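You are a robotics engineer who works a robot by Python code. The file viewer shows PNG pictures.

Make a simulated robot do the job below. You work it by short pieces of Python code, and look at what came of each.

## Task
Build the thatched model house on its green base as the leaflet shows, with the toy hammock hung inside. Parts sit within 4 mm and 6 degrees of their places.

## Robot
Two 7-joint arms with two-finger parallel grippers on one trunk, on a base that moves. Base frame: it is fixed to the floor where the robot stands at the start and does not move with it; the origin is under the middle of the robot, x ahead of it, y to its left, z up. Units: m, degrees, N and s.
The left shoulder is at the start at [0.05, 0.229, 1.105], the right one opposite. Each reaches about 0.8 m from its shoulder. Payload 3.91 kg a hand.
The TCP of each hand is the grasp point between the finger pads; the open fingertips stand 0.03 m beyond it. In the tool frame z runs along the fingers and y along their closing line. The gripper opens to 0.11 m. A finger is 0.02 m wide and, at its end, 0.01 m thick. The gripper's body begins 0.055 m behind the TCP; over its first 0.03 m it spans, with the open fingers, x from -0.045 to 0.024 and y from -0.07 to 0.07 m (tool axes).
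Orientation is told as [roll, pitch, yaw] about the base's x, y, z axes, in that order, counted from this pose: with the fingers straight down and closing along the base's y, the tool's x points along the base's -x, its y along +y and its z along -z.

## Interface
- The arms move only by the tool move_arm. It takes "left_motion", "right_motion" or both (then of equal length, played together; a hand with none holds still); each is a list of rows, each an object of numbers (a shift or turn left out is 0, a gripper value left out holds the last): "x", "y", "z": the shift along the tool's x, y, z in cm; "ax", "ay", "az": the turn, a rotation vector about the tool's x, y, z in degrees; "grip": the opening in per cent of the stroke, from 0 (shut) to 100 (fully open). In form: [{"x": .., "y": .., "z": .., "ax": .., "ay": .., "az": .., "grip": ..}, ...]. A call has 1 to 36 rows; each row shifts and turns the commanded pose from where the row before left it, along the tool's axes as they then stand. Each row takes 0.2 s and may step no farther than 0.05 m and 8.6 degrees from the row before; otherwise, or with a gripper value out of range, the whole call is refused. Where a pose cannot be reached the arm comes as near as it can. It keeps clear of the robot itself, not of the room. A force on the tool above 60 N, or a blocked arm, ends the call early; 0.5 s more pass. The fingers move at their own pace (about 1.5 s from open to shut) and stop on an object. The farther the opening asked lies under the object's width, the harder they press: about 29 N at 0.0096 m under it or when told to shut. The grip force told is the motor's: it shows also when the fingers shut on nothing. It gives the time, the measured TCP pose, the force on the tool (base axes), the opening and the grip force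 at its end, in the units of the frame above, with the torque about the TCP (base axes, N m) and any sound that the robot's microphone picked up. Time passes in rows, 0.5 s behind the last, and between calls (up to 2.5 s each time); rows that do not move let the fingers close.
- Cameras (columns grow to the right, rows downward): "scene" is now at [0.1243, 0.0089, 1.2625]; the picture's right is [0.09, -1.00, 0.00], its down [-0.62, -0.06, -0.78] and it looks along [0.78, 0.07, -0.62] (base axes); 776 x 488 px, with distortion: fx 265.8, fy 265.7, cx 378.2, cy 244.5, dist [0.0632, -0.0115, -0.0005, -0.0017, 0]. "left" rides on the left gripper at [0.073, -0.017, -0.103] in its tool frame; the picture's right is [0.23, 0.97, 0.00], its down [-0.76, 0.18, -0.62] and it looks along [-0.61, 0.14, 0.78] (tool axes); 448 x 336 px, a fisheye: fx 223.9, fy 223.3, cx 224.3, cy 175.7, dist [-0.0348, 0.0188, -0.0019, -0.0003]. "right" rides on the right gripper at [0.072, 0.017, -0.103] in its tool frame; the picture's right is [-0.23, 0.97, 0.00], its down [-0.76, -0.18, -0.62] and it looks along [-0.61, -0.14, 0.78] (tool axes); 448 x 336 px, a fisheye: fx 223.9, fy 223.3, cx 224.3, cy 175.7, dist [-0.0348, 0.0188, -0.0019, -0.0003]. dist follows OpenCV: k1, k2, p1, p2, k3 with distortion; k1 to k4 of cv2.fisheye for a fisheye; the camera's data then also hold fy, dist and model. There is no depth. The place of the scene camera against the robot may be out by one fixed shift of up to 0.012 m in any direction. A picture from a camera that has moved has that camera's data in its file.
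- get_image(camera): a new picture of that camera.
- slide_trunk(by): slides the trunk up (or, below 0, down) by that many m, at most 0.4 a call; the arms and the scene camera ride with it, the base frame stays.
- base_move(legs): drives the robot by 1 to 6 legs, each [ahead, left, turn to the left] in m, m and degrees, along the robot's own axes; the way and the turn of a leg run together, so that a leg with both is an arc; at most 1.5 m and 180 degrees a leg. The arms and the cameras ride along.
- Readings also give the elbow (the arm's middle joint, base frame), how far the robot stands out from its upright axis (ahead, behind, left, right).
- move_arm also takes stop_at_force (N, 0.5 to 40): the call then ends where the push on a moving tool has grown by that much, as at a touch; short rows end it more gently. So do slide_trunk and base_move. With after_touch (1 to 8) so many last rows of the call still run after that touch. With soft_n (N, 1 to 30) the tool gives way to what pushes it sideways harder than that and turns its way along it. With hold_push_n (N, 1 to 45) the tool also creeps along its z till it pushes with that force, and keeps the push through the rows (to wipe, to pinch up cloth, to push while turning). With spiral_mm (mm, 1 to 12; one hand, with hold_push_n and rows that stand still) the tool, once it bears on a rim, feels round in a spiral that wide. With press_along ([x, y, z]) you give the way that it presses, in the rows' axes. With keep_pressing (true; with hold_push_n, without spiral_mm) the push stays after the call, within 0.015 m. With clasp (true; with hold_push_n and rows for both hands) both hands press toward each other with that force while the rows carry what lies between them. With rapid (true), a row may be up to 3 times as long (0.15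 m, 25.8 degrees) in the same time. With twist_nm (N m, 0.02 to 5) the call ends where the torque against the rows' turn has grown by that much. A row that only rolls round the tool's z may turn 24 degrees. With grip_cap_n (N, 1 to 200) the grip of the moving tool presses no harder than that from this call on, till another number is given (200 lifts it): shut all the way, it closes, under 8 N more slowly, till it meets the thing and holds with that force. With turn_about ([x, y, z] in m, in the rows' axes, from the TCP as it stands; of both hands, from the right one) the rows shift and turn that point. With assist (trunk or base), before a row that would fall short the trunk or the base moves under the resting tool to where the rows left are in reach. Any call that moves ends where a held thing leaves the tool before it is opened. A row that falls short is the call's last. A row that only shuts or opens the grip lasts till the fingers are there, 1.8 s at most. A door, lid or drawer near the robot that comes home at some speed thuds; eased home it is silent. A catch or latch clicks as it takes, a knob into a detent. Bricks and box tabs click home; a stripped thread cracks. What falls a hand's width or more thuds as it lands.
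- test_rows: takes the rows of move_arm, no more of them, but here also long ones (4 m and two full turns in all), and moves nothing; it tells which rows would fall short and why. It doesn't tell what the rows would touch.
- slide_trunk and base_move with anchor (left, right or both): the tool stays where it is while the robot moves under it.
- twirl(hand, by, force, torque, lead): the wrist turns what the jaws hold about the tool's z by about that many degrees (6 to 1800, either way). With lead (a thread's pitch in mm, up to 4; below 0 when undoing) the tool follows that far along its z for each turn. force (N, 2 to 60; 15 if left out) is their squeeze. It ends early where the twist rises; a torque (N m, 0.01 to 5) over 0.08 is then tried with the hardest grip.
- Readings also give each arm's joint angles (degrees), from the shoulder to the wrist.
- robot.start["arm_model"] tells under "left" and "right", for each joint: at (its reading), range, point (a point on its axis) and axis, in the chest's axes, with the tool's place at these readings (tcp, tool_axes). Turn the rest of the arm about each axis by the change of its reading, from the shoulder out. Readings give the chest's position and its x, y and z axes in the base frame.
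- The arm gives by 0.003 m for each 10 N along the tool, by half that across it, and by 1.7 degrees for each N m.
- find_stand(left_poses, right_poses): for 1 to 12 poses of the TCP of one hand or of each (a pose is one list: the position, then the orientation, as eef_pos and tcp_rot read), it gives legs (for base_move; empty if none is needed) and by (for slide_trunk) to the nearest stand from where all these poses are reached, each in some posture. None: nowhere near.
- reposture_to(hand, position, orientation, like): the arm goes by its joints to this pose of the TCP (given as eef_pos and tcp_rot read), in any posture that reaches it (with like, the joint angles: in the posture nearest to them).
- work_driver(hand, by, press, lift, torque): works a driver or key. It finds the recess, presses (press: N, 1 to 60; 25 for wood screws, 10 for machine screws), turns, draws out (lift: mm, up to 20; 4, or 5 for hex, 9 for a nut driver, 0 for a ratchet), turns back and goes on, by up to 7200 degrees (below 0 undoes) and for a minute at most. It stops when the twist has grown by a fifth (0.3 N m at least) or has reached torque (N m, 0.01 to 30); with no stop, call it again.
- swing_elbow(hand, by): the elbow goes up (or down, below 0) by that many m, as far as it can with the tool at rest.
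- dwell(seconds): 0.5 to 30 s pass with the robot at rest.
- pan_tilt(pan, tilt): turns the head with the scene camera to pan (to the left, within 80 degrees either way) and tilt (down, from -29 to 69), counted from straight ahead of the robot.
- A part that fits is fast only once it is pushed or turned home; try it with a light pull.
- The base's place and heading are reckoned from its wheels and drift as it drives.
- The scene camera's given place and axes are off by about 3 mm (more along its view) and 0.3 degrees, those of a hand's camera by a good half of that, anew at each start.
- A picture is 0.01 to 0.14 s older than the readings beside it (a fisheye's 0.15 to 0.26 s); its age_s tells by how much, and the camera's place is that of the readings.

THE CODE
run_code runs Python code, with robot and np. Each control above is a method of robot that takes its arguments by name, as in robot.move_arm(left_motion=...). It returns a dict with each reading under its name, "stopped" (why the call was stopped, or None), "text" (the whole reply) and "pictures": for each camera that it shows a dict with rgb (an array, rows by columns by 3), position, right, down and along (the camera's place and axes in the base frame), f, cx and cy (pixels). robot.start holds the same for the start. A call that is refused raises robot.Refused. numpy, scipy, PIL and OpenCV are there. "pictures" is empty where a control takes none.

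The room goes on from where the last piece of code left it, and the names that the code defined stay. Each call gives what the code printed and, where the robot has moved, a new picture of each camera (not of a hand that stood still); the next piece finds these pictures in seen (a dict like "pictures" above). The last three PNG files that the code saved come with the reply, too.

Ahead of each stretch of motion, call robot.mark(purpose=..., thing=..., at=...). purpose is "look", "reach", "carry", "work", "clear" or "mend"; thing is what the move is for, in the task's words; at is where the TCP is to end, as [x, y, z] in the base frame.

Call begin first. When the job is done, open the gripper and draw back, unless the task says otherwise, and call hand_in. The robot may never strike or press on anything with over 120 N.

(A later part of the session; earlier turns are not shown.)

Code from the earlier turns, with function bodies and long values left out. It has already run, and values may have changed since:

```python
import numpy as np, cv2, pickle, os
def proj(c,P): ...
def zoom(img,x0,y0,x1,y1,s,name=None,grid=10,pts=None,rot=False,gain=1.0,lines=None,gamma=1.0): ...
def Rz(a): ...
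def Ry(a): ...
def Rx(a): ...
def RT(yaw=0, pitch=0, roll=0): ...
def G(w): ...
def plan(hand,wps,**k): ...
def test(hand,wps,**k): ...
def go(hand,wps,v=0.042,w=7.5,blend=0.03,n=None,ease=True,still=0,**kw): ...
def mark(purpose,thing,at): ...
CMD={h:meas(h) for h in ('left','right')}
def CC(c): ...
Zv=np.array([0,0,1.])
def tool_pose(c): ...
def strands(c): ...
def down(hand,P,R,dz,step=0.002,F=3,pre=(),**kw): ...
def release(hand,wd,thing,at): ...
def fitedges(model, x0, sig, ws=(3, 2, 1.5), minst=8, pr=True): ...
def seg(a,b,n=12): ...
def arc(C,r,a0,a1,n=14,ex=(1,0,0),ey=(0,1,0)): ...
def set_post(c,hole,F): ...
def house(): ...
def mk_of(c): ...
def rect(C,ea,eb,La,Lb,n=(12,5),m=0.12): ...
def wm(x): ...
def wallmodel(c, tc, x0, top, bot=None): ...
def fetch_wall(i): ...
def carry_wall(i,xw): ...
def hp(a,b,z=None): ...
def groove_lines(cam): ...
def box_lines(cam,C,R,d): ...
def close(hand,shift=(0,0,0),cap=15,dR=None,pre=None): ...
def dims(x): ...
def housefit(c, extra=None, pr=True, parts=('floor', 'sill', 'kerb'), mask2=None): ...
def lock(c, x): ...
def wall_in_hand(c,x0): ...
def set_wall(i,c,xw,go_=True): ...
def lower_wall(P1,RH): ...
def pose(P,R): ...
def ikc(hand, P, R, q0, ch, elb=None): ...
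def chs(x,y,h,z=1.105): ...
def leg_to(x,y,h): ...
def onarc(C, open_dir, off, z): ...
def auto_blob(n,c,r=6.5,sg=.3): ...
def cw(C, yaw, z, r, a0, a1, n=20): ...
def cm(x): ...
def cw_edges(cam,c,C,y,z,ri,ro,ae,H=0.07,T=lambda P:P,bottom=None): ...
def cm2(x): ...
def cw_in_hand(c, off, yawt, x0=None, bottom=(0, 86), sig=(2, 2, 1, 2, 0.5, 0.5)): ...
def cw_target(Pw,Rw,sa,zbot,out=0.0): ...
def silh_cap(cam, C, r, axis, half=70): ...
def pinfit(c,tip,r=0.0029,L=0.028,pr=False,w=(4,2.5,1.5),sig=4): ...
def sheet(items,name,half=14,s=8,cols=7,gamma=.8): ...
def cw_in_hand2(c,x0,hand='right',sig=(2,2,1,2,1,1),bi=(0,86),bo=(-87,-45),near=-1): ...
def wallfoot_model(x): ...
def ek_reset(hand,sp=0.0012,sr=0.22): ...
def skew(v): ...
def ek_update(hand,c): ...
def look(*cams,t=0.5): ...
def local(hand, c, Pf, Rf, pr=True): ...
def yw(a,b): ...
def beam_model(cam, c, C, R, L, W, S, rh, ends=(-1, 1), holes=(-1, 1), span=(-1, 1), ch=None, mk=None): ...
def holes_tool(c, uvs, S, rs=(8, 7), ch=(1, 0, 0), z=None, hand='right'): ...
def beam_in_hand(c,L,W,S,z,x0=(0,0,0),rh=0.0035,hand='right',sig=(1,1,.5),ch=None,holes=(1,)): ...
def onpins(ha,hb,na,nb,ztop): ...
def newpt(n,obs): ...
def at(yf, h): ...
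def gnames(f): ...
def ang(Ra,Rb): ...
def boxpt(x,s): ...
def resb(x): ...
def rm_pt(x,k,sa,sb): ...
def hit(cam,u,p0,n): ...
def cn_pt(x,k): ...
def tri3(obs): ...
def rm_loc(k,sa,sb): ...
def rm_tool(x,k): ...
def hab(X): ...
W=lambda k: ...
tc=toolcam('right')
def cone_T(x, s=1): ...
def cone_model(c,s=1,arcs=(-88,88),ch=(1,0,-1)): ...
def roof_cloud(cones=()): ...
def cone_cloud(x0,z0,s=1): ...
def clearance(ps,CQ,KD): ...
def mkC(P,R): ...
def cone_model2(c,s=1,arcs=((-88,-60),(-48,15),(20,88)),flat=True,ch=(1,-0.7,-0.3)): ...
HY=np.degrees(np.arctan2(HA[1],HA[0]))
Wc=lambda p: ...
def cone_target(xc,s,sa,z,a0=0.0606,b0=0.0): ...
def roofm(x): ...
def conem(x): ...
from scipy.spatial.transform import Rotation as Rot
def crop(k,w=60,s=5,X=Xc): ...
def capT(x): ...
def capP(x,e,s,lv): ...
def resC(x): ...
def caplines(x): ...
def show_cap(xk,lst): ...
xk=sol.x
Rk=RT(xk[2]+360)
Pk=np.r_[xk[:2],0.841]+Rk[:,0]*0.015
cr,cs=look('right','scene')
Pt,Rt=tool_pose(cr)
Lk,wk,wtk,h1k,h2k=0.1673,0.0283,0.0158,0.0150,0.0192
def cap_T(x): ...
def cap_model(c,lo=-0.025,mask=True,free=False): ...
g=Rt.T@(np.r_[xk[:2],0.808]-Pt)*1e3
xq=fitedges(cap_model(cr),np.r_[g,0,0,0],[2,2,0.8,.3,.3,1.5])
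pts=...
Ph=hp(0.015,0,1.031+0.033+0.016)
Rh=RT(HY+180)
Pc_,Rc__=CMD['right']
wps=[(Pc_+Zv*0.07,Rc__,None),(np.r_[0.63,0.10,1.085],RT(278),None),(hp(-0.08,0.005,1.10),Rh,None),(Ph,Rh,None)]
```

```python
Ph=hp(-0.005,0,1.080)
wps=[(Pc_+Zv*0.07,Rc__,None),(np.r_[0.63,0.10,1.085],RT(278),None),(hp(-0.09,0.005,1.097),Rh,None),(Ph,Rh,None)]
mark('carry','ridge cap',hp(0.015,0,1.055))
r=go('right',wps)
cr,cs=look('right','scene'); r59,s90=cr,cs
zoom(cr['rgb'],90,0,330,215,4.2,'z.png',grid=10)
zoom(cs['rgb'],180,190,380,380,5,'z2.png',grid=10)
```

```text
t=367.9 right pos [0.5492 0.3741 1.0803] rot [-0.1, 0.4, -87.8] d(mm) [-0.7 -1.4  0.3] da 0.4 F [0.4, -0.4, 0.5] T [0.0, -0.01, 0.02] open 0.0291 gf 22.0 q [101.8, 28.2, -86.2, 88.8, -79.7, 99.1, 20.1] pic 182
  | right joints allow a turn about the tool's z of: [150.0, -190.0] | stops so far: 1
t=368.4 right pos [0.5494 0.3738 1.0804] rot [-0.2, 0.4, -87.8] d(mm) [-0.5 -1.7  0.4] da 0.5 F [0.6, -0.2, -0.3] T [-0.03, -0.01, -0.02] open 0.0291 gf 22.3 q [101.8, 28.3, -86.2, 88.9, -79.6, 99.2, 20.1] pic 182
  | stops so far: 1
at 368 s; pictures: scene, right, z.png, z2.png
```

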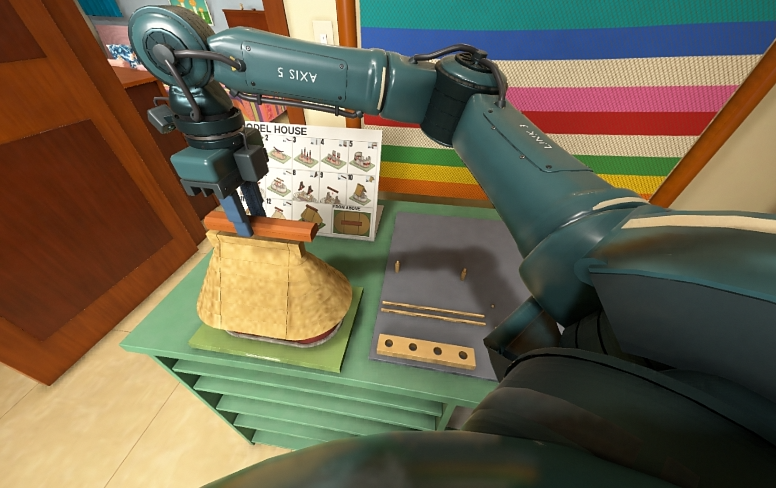

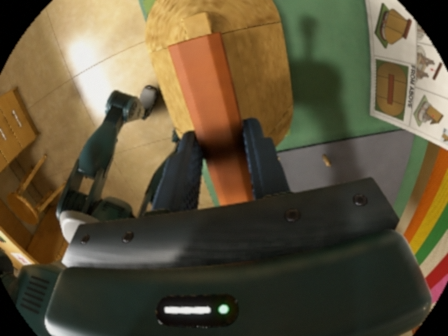

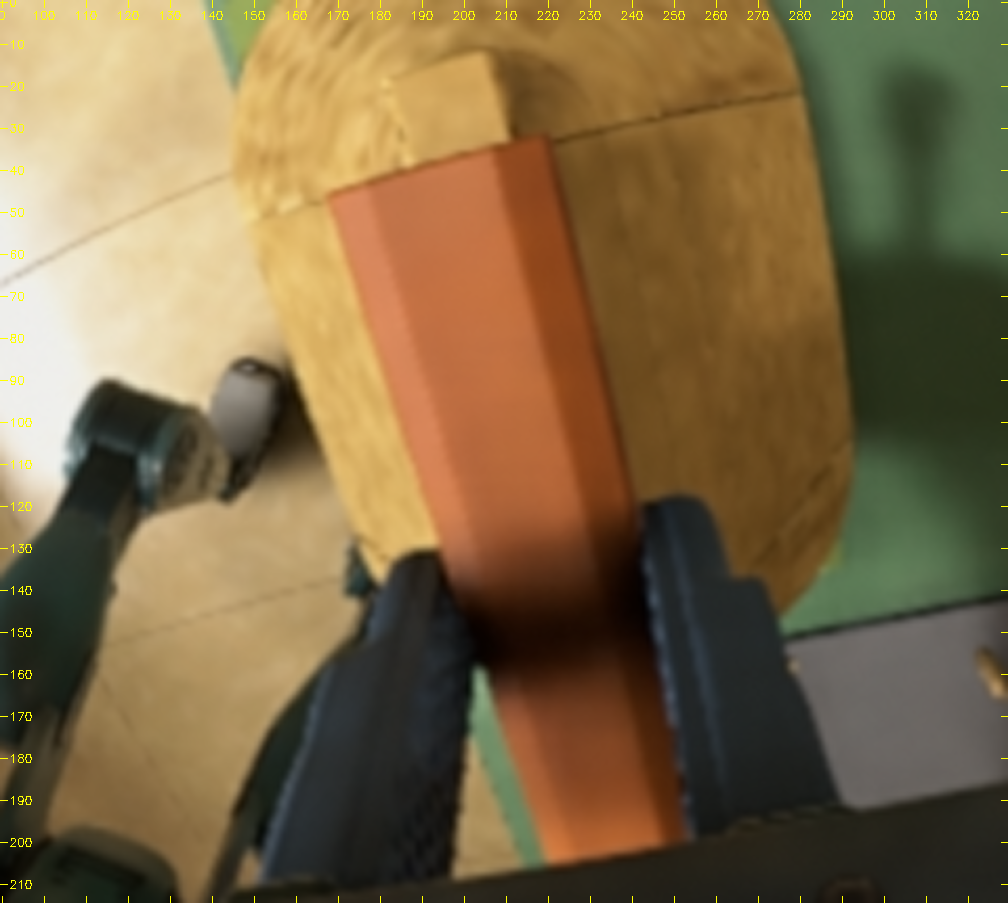

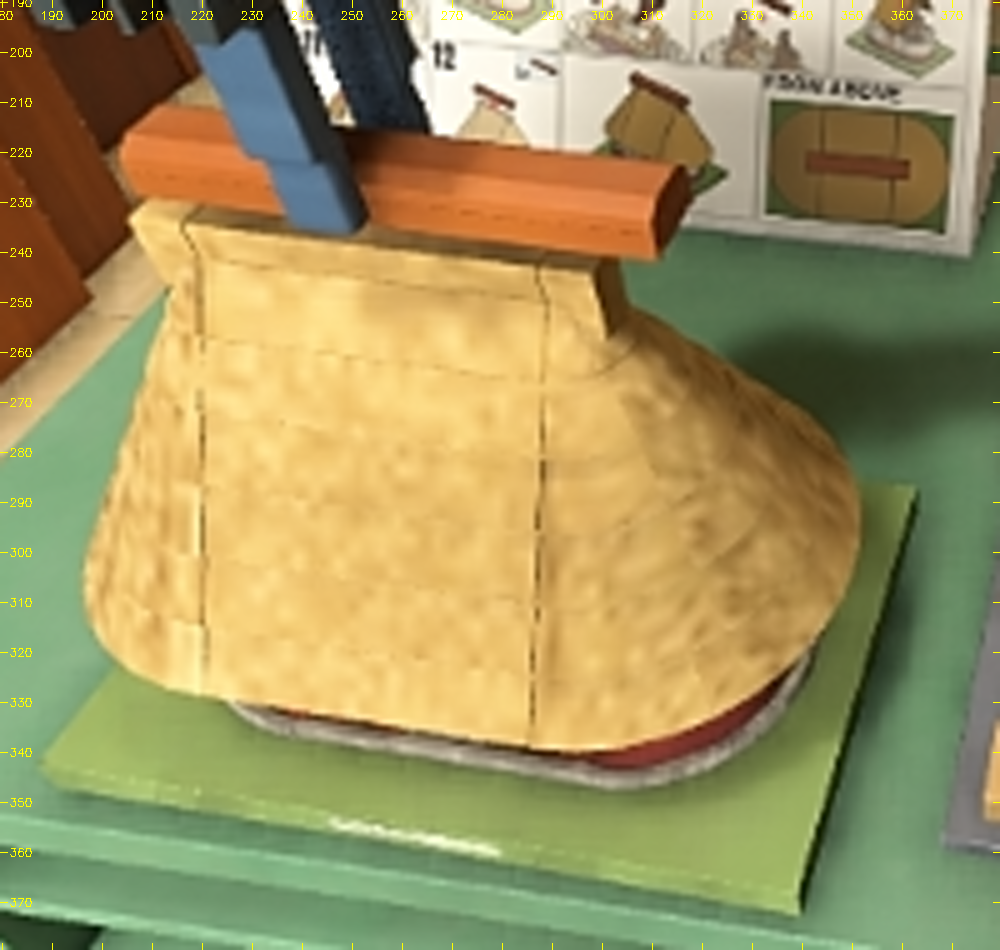

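```python
Pt,Rt=tool_pose(cr); mk=mk_of(cr); im=cr['rgb']; print(hab(Pt))
g=Rt.T@(hp(0,0,1.0312)-Pt)*1e3; Rg_=Rt.T@RT(HY+180); rv=np.degrees(Rot.from_matrix(Rg_).as_rotvec()); print('pred',g,rv)
def housem(x):
    T_,_=cap_T(x); o=dict(mask=mk); out=[]
    for sb in(-1,1):
        out.append((tc,im,T_(seg([-.055,sb*.0898,.1468],[.055,sb*.0898,.1468],30)),o))
    out.append((tc,im,T_(arc([.0604,0,.1468],.0893,-87,-62,10)),o)); out.append((tc,im,T_(arc([.0604,0,.1468],.0893,75,87,6)),o))
    out.append((tc,im,T_(arc([-.0604,0,.1468],.0893,93,125,12)),o))
    out.append((tc,im,T_(seg([.0784,-.005,0],[.0784,.007,0],8)),dict(o,wt=1.5)))
    out.append((tc,im,T_(seg([.076,.008,0],[.067,.008,0],6)),dict(o,wt=1.)))
    return out
xh=fitedges(housem,np.r_[g,rv],[2,2,1,.3,.3,1])
mfree=cap_model(cr,lo=0.035,free=True)
def capm(x):
    T_,_=cap_T(x); o=dict(mask=mk); out=[]; w_,wt_=x[6]*1e-3,x[7]*1e-3
    out.append((tc,im,T_(seg([Lk/2,-wtk/2,-h2k],[Lk/2,wtk/2,-h2k],10)),dict(o,wt=1.5,ch=(1,-1,0))))
    for sb in(-1,1):
        for u0,u1,n in((Lk/2-.003,0.032,20),(0.0,-.02,8)):
            out.append((tc,im,T_(seg([u0,sb*w_/2,-h1k],[u1,sb*w_/2,-h1k],n)),dict(o,ch=(1,-1,0))))
            out.append((tc,im,T_(seg([u0,sb*wt_/2,-h2k],[u1,sb*wt_/2,-h2k],n)),o))
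    return out
xq=fitedges(capm,np.r_[-15.5,0,33,0,0,0,29.5,16],[2,1,0.7,.3,.3,1,1,1])
pts=[]
for m,x in((housem,xh),(capm,xq)):
    for e in m(x): pts+=list(proj(tc,e[2])[::2])
T_,_=cap_T(xh)
pts+=list(proj(tc,T_(seg([.0602,.0898,.1468],[.0602,.03,.0135+.1333*22/81.8],8))))+list(proj(tc,T_(seg([-.0602,.0898,.1468],[-.0602,.05,.0135+.1333*42/81.8],6))))
zoom(im,120,0,310,215,4.6,'z.png',grid=10,pts=pts)
# scene overlay
ccs=CC(cs); Tq,_=cap_T(xq); Th,_=cap_T(xh); pts=[]
for e in(-1,1):
    for s in(-1,1):
        for (w_,h_) in((xq[6]*1e-3,0),(xq[6]*1e-3,h1k),(xq[7]*1e-3,h2k)): pts.append(proj(ccs,Pt+Rt@Tq([e*Lk/2,s*w_/2,-h_]))[0])
        pts.append(proj(ccs,Pt+Rt@Th([e*.0784,s*.008,0]))[0])
zoom(cs['rgb'],195,200,325,265,8,'z2.png',grid=10,pts=pts)
```

```text
[  -5.7   -0.6 1080. ]
pred [ 5.582   0.8191 48.8556] [-0.2588 -0.1301 -0.0232]
fit [ 5.25  0.67 50.51 -0.33 -0.01 -0.03] +- [0.08 0.17 0.23 0.06 0.12 0.1 ] res [(29, 0.0), (30, 0.0), (9, 0.1), (6, 0.1), (10, -0.1), (8, 0.0), (6, 0.1)]
fit [-15.38   0.23  33.06  -0.43  -0.01   0.16  28.15  15.67] +- [0.11 0.13 0.68 0.26 0.27 0.07 0.19 0.12] res [(10, -0.0), (18, 0.1), (20, -0.1), (8, 0.1), (8, -0.1), (16, 0.1), (20, -0.2), 0, (8, 0.0)]
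at 368 s; pictures: z.png, z2.png
```

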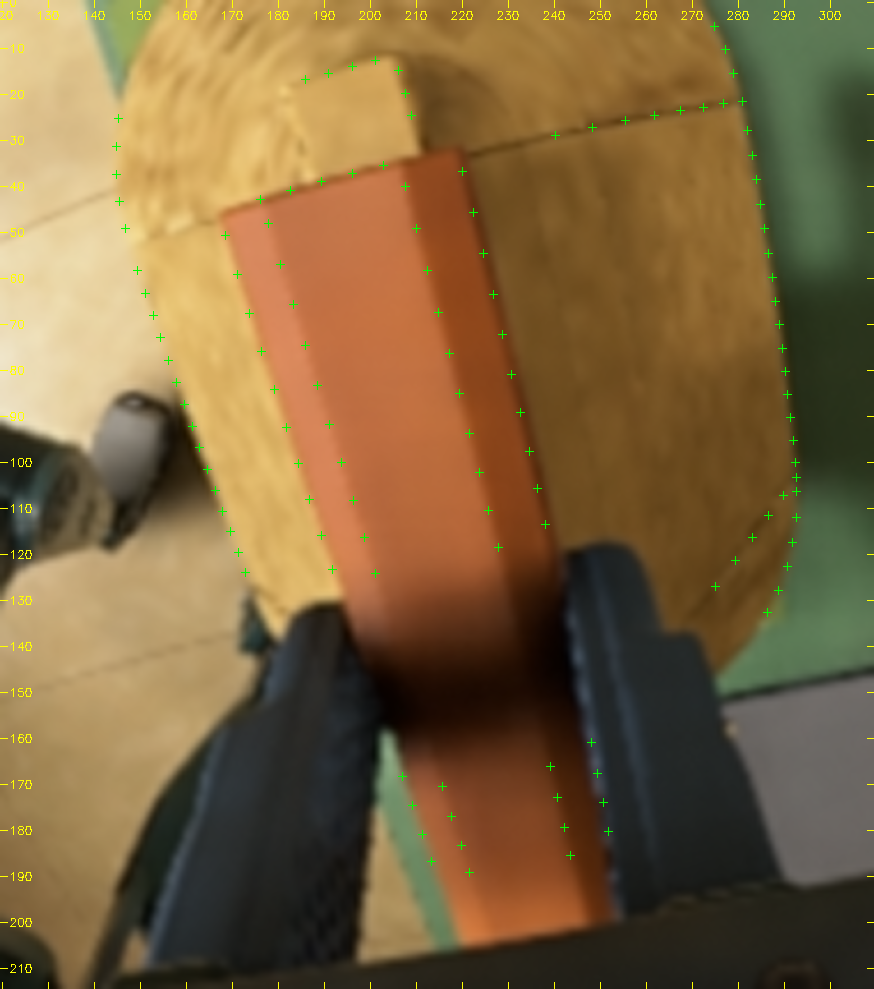

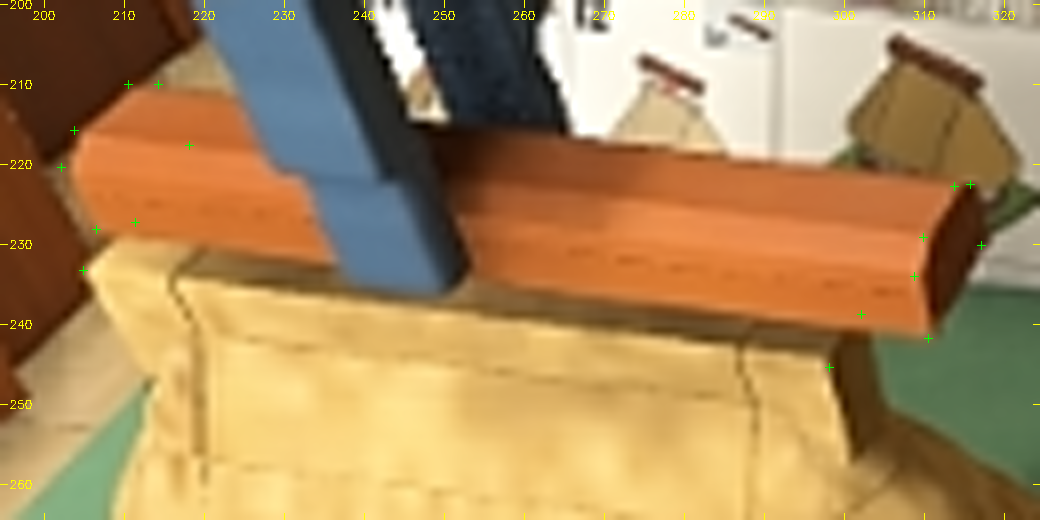

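```python
Th,Rh_=cap_T(xh); Tq,Rq_=cap_T(xq)
dR=Rz(xh[5]-xq[5])
dP=Th([0.0003,0,-0.007])-dR@Tq([0,0,0]); print(dP*1e3)
Pc_,Rc__=CMD['right']; Pq=Pc_+Rc__@dP; Rq=Rc__@dR; print(hab(Pq))
mark('carry','ridge cap',Pq-Zv*0.016)
pre=[(Pc_+(Pq-Pc_)*np.array([f,f,g_]),Rq,None) for f,g_ in((0.3,0.1),(0.62,0.3),(0.88,0.6),(1,0.85),(1,1))]
r=down('right',Pq,Rq,0.022,step=0.0028,F=3,pre=pre)
cr,cs=look('right','scene'); r60,s91=cr,cs
zoom(cr['rgb'],90,0,330,215,4.2,'z.png',grid=10)
zoom(cs['rgb'],185,200,325,275,7,'z2.png',grid=10)
```

```text
[20.9294  0.342  10.457 ]
[  15.7    0.2 1069.6]
t=371.7 right pos [0.5505 0.3954 1.0547] rot [-0.1, 0.4, -87.8] d(mm) [0. 0. 0.] da 0.0 F [-0.6, 0.4, 0.4] T [0.02, -0.02, 0.0] open 0.0291 gf 22.3 q [99.2, 25.1, -87.6, 84.7, -82.2, 96.6, 18.5] pic 184
STOPPED stopped in row 13 (right hand): the force on the tool changed by as much as was asked; the commanded pose now lies on the row's line, as far along as the tool got
  | right joints allow a turn about the tool's z of: [150.0, -190.0] | stops so far: 1 | stopped in row 13 (right hand): the force on the tool changed by as much as was asked; the commanded pose now lies on the row's line, as far along as the tool got
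t=372.2 right pos [0.5505 0.3954 1.0547] rot [-0.2, 0.4, -87.8] d(mm) [ 1.2 -0.8  0. ] da 0.4 F [0.4, -0.3, -0.4] T [0.02, -0.03, 0.01] open 0.0291 gf 22.2 q [99.2, 25.1, -87.6, 84.7, -82.2, 96.6, 18.5] pic 184
  | stops so far: 1
at 372 s; pictures: scene, right, z.png, z2.png
```

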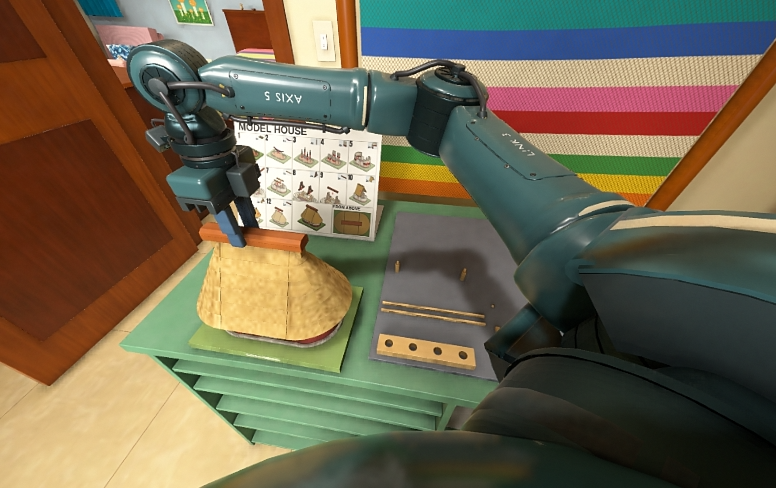

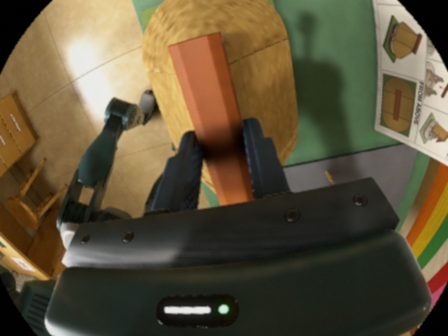

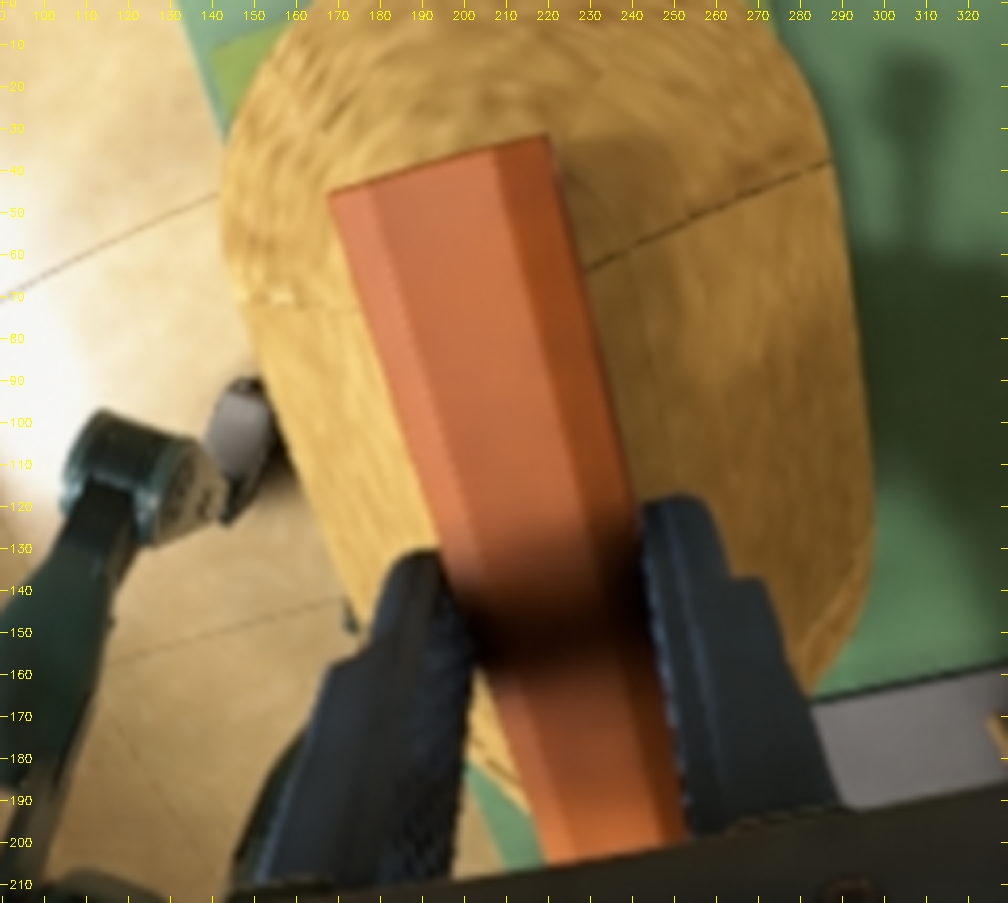

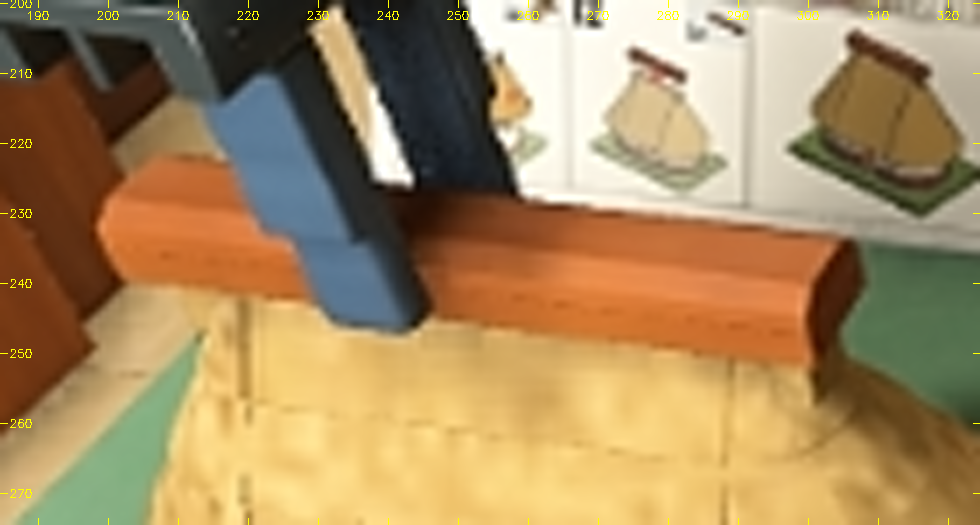

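```python
Pt,Rt=tool_pose(cr); mk=mk_of(cr); im=cr['rgb']; print(hab(Pt))
def housem2(x):
    T_,_=cap_T(x); o=dict(mask=mk); out=[]
    for sb in(-1,1):
        out.append((tc,im,T_(seg([-.03,sb*.0898,.1468],[.055,sb*.0898,.1468],30)),o))
    out.append((tc,im,T_(arc([.0604,0,.1468],.0893,-87,-45,16)),o)); out.append((tc,im,T_(arc([.0604,0,.1468],.0893,60,87,12)),o))
    out.append((tc,im,T_(arc([-.0604,0,.1468],.0893,93,120,12)),o))
    return out
xh2=fitedges(housem2,np.r_[-15.5,0.3,24.8,-.3,0,0.1],[2,2,1,.3,.3,1])
xq2=fitedges(capm,xq,[2,1,0.7,.3,.3,1,1,1])
print('cap minus house centre',xq2[:6]-xh2)
```

```text
[  15.8    0.4 1053.2]
fit [-15.86  -0.47  24.37  -0.2   -0.12   0.07] +- [0.86 0.82 0.21 0.27 0.22 0.1 ] res [(30, 0.0), (30, 0.0), (15, -0.0), (11, 0.0), (9, -0.0)]
fit [-15.34   0.41  32.97  -0.76  -0.02   0.14  28.24  15.42] +- [0.11 0.13 0.68 0.26 0.27 0.07 0.19 0.11] res [(10, 0.1), (18, 0.1), (20, -0.0), (5, 0.1), (8, -0.1), (18, 0.1), (20, -0.1), 0, (8, 0.1)]
cap minus house centre [ 0.5277  0.8831  8.595  -0.5644  0.1003  0.0682]
at 372 s; pictures: none, as the robot has not moved
```

```python
Pc_,Rc__=CMD['right']; Pend=np.r_[0.62,0.08,1.13]
wps=[(Pc_+Zv*0.06,Rc__,None),(Pend,Rc__,G(0.07))]
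print(test('right',wps)['text'][:200])
r=release('right',0.046,'ridge cap',Pend)
r=go('right',wps)
cr,cs=look('right','scene'); r61,s92=cr,cs
zoom(cs['rgb'],180,190,380,380,5,'z2.png',grid=10)
zoom(cs['rgb'],228,115,388,248,6.5,'z.png',grid=0)
```

```text
11 rows: every row is in reach
every row is in reach
t=375.4 right pos [0.6192 0.0802 1.1305] rot [0.0, 0.4, -87.8] d(mm) [-0.8  0.2  0.5] da 0.4 F [-0.4, 1.0, 0.0] T [0.02, -0.02, -0.02] open 0.0705 gf 0.1 q [111.4, 82.4, -78.3, 124.5, -67.5, 114.6, 5.7] pic 186
  | right joints allow a turn about the tool's z of: [160.0, -170.0] | stops so far: 1
t=375.9 right pos [0.6193 0.0805 1.1306] rot [0.1, 0.3, -87.8] d(mm) [-0.7  0.5  0.6] da 0.3 F [0.5, -0.3, -0.4] T [0.0, -0.02, 0.0] open 0.0705 gf 0.1 q [111.5, 82.3, -78.3, 124.4, -67.6, 114.7, 5.7] pic 186
  | stops so far: 1
at 376 s; pictures: scene, right, z2.png, z.png
```

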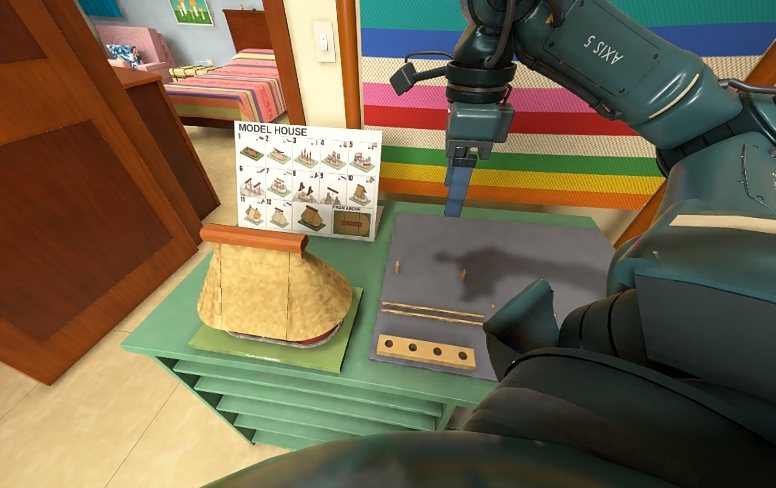

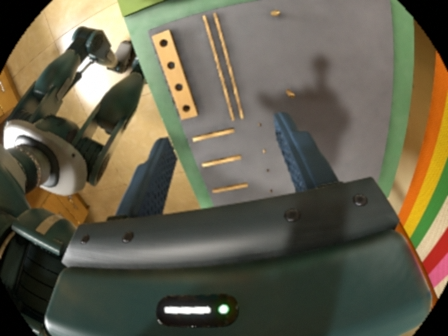

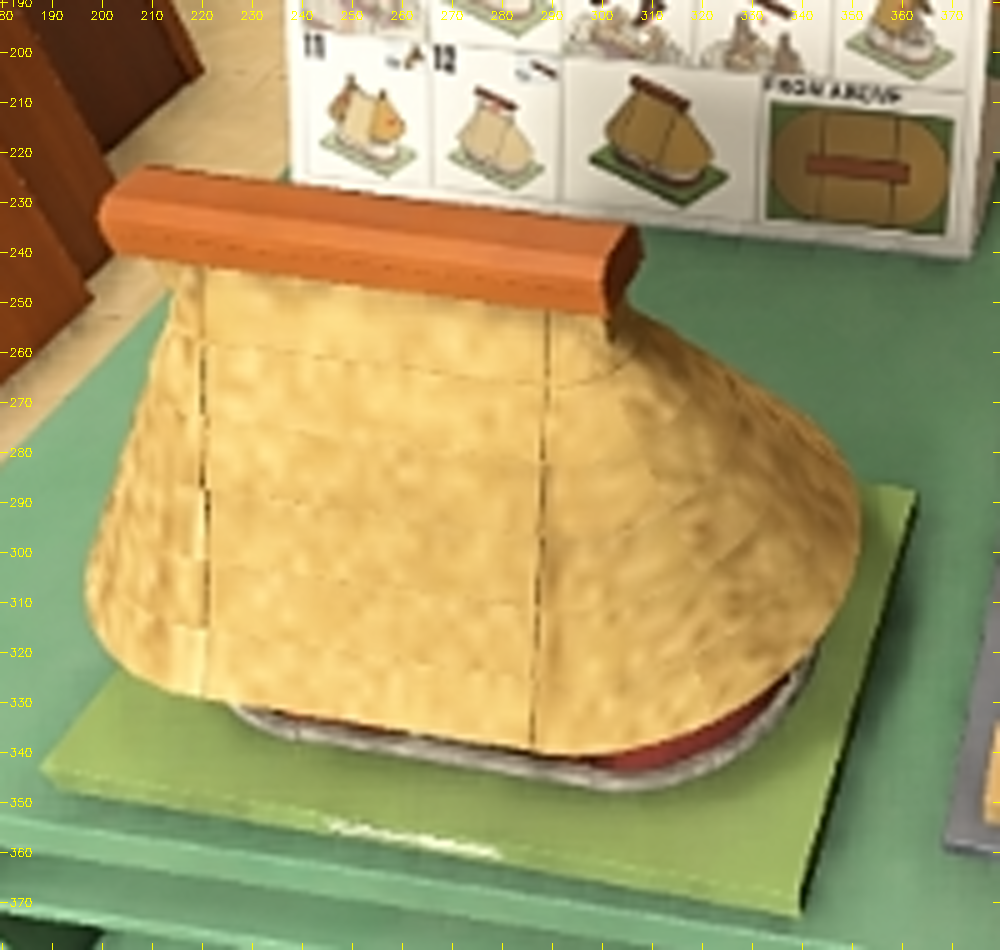

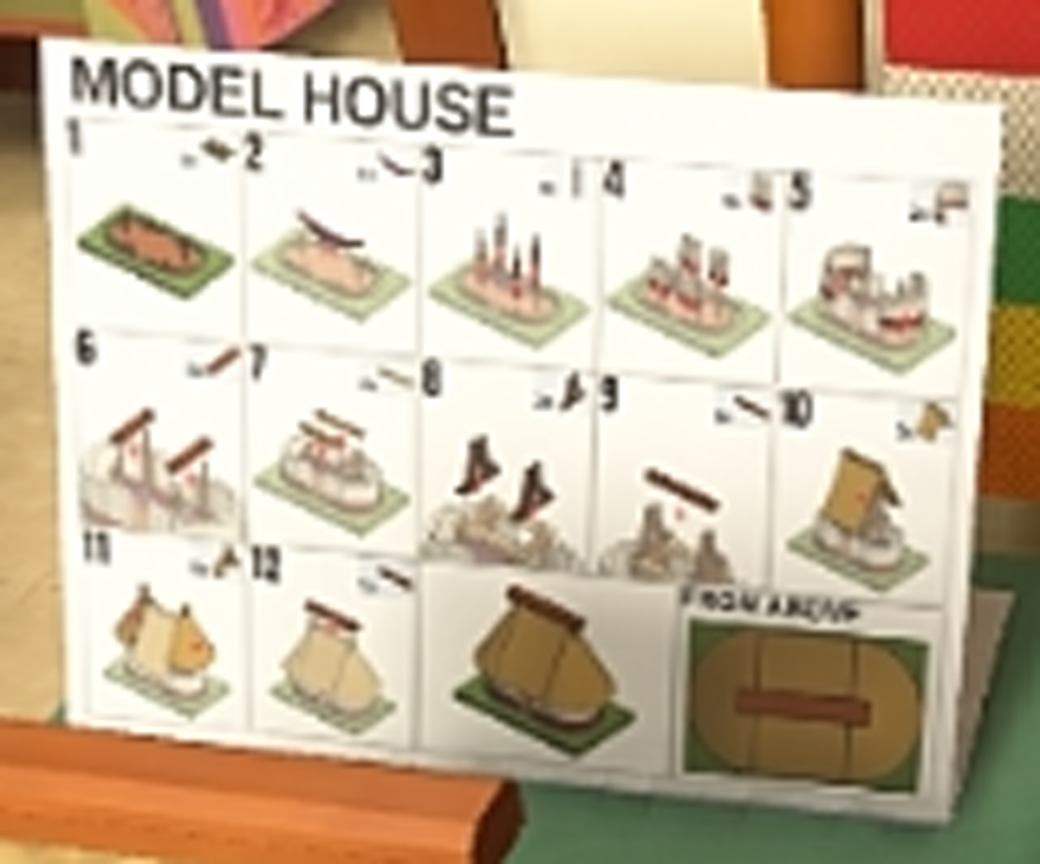

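Request:
hand_in()

```text
Handed in.
```

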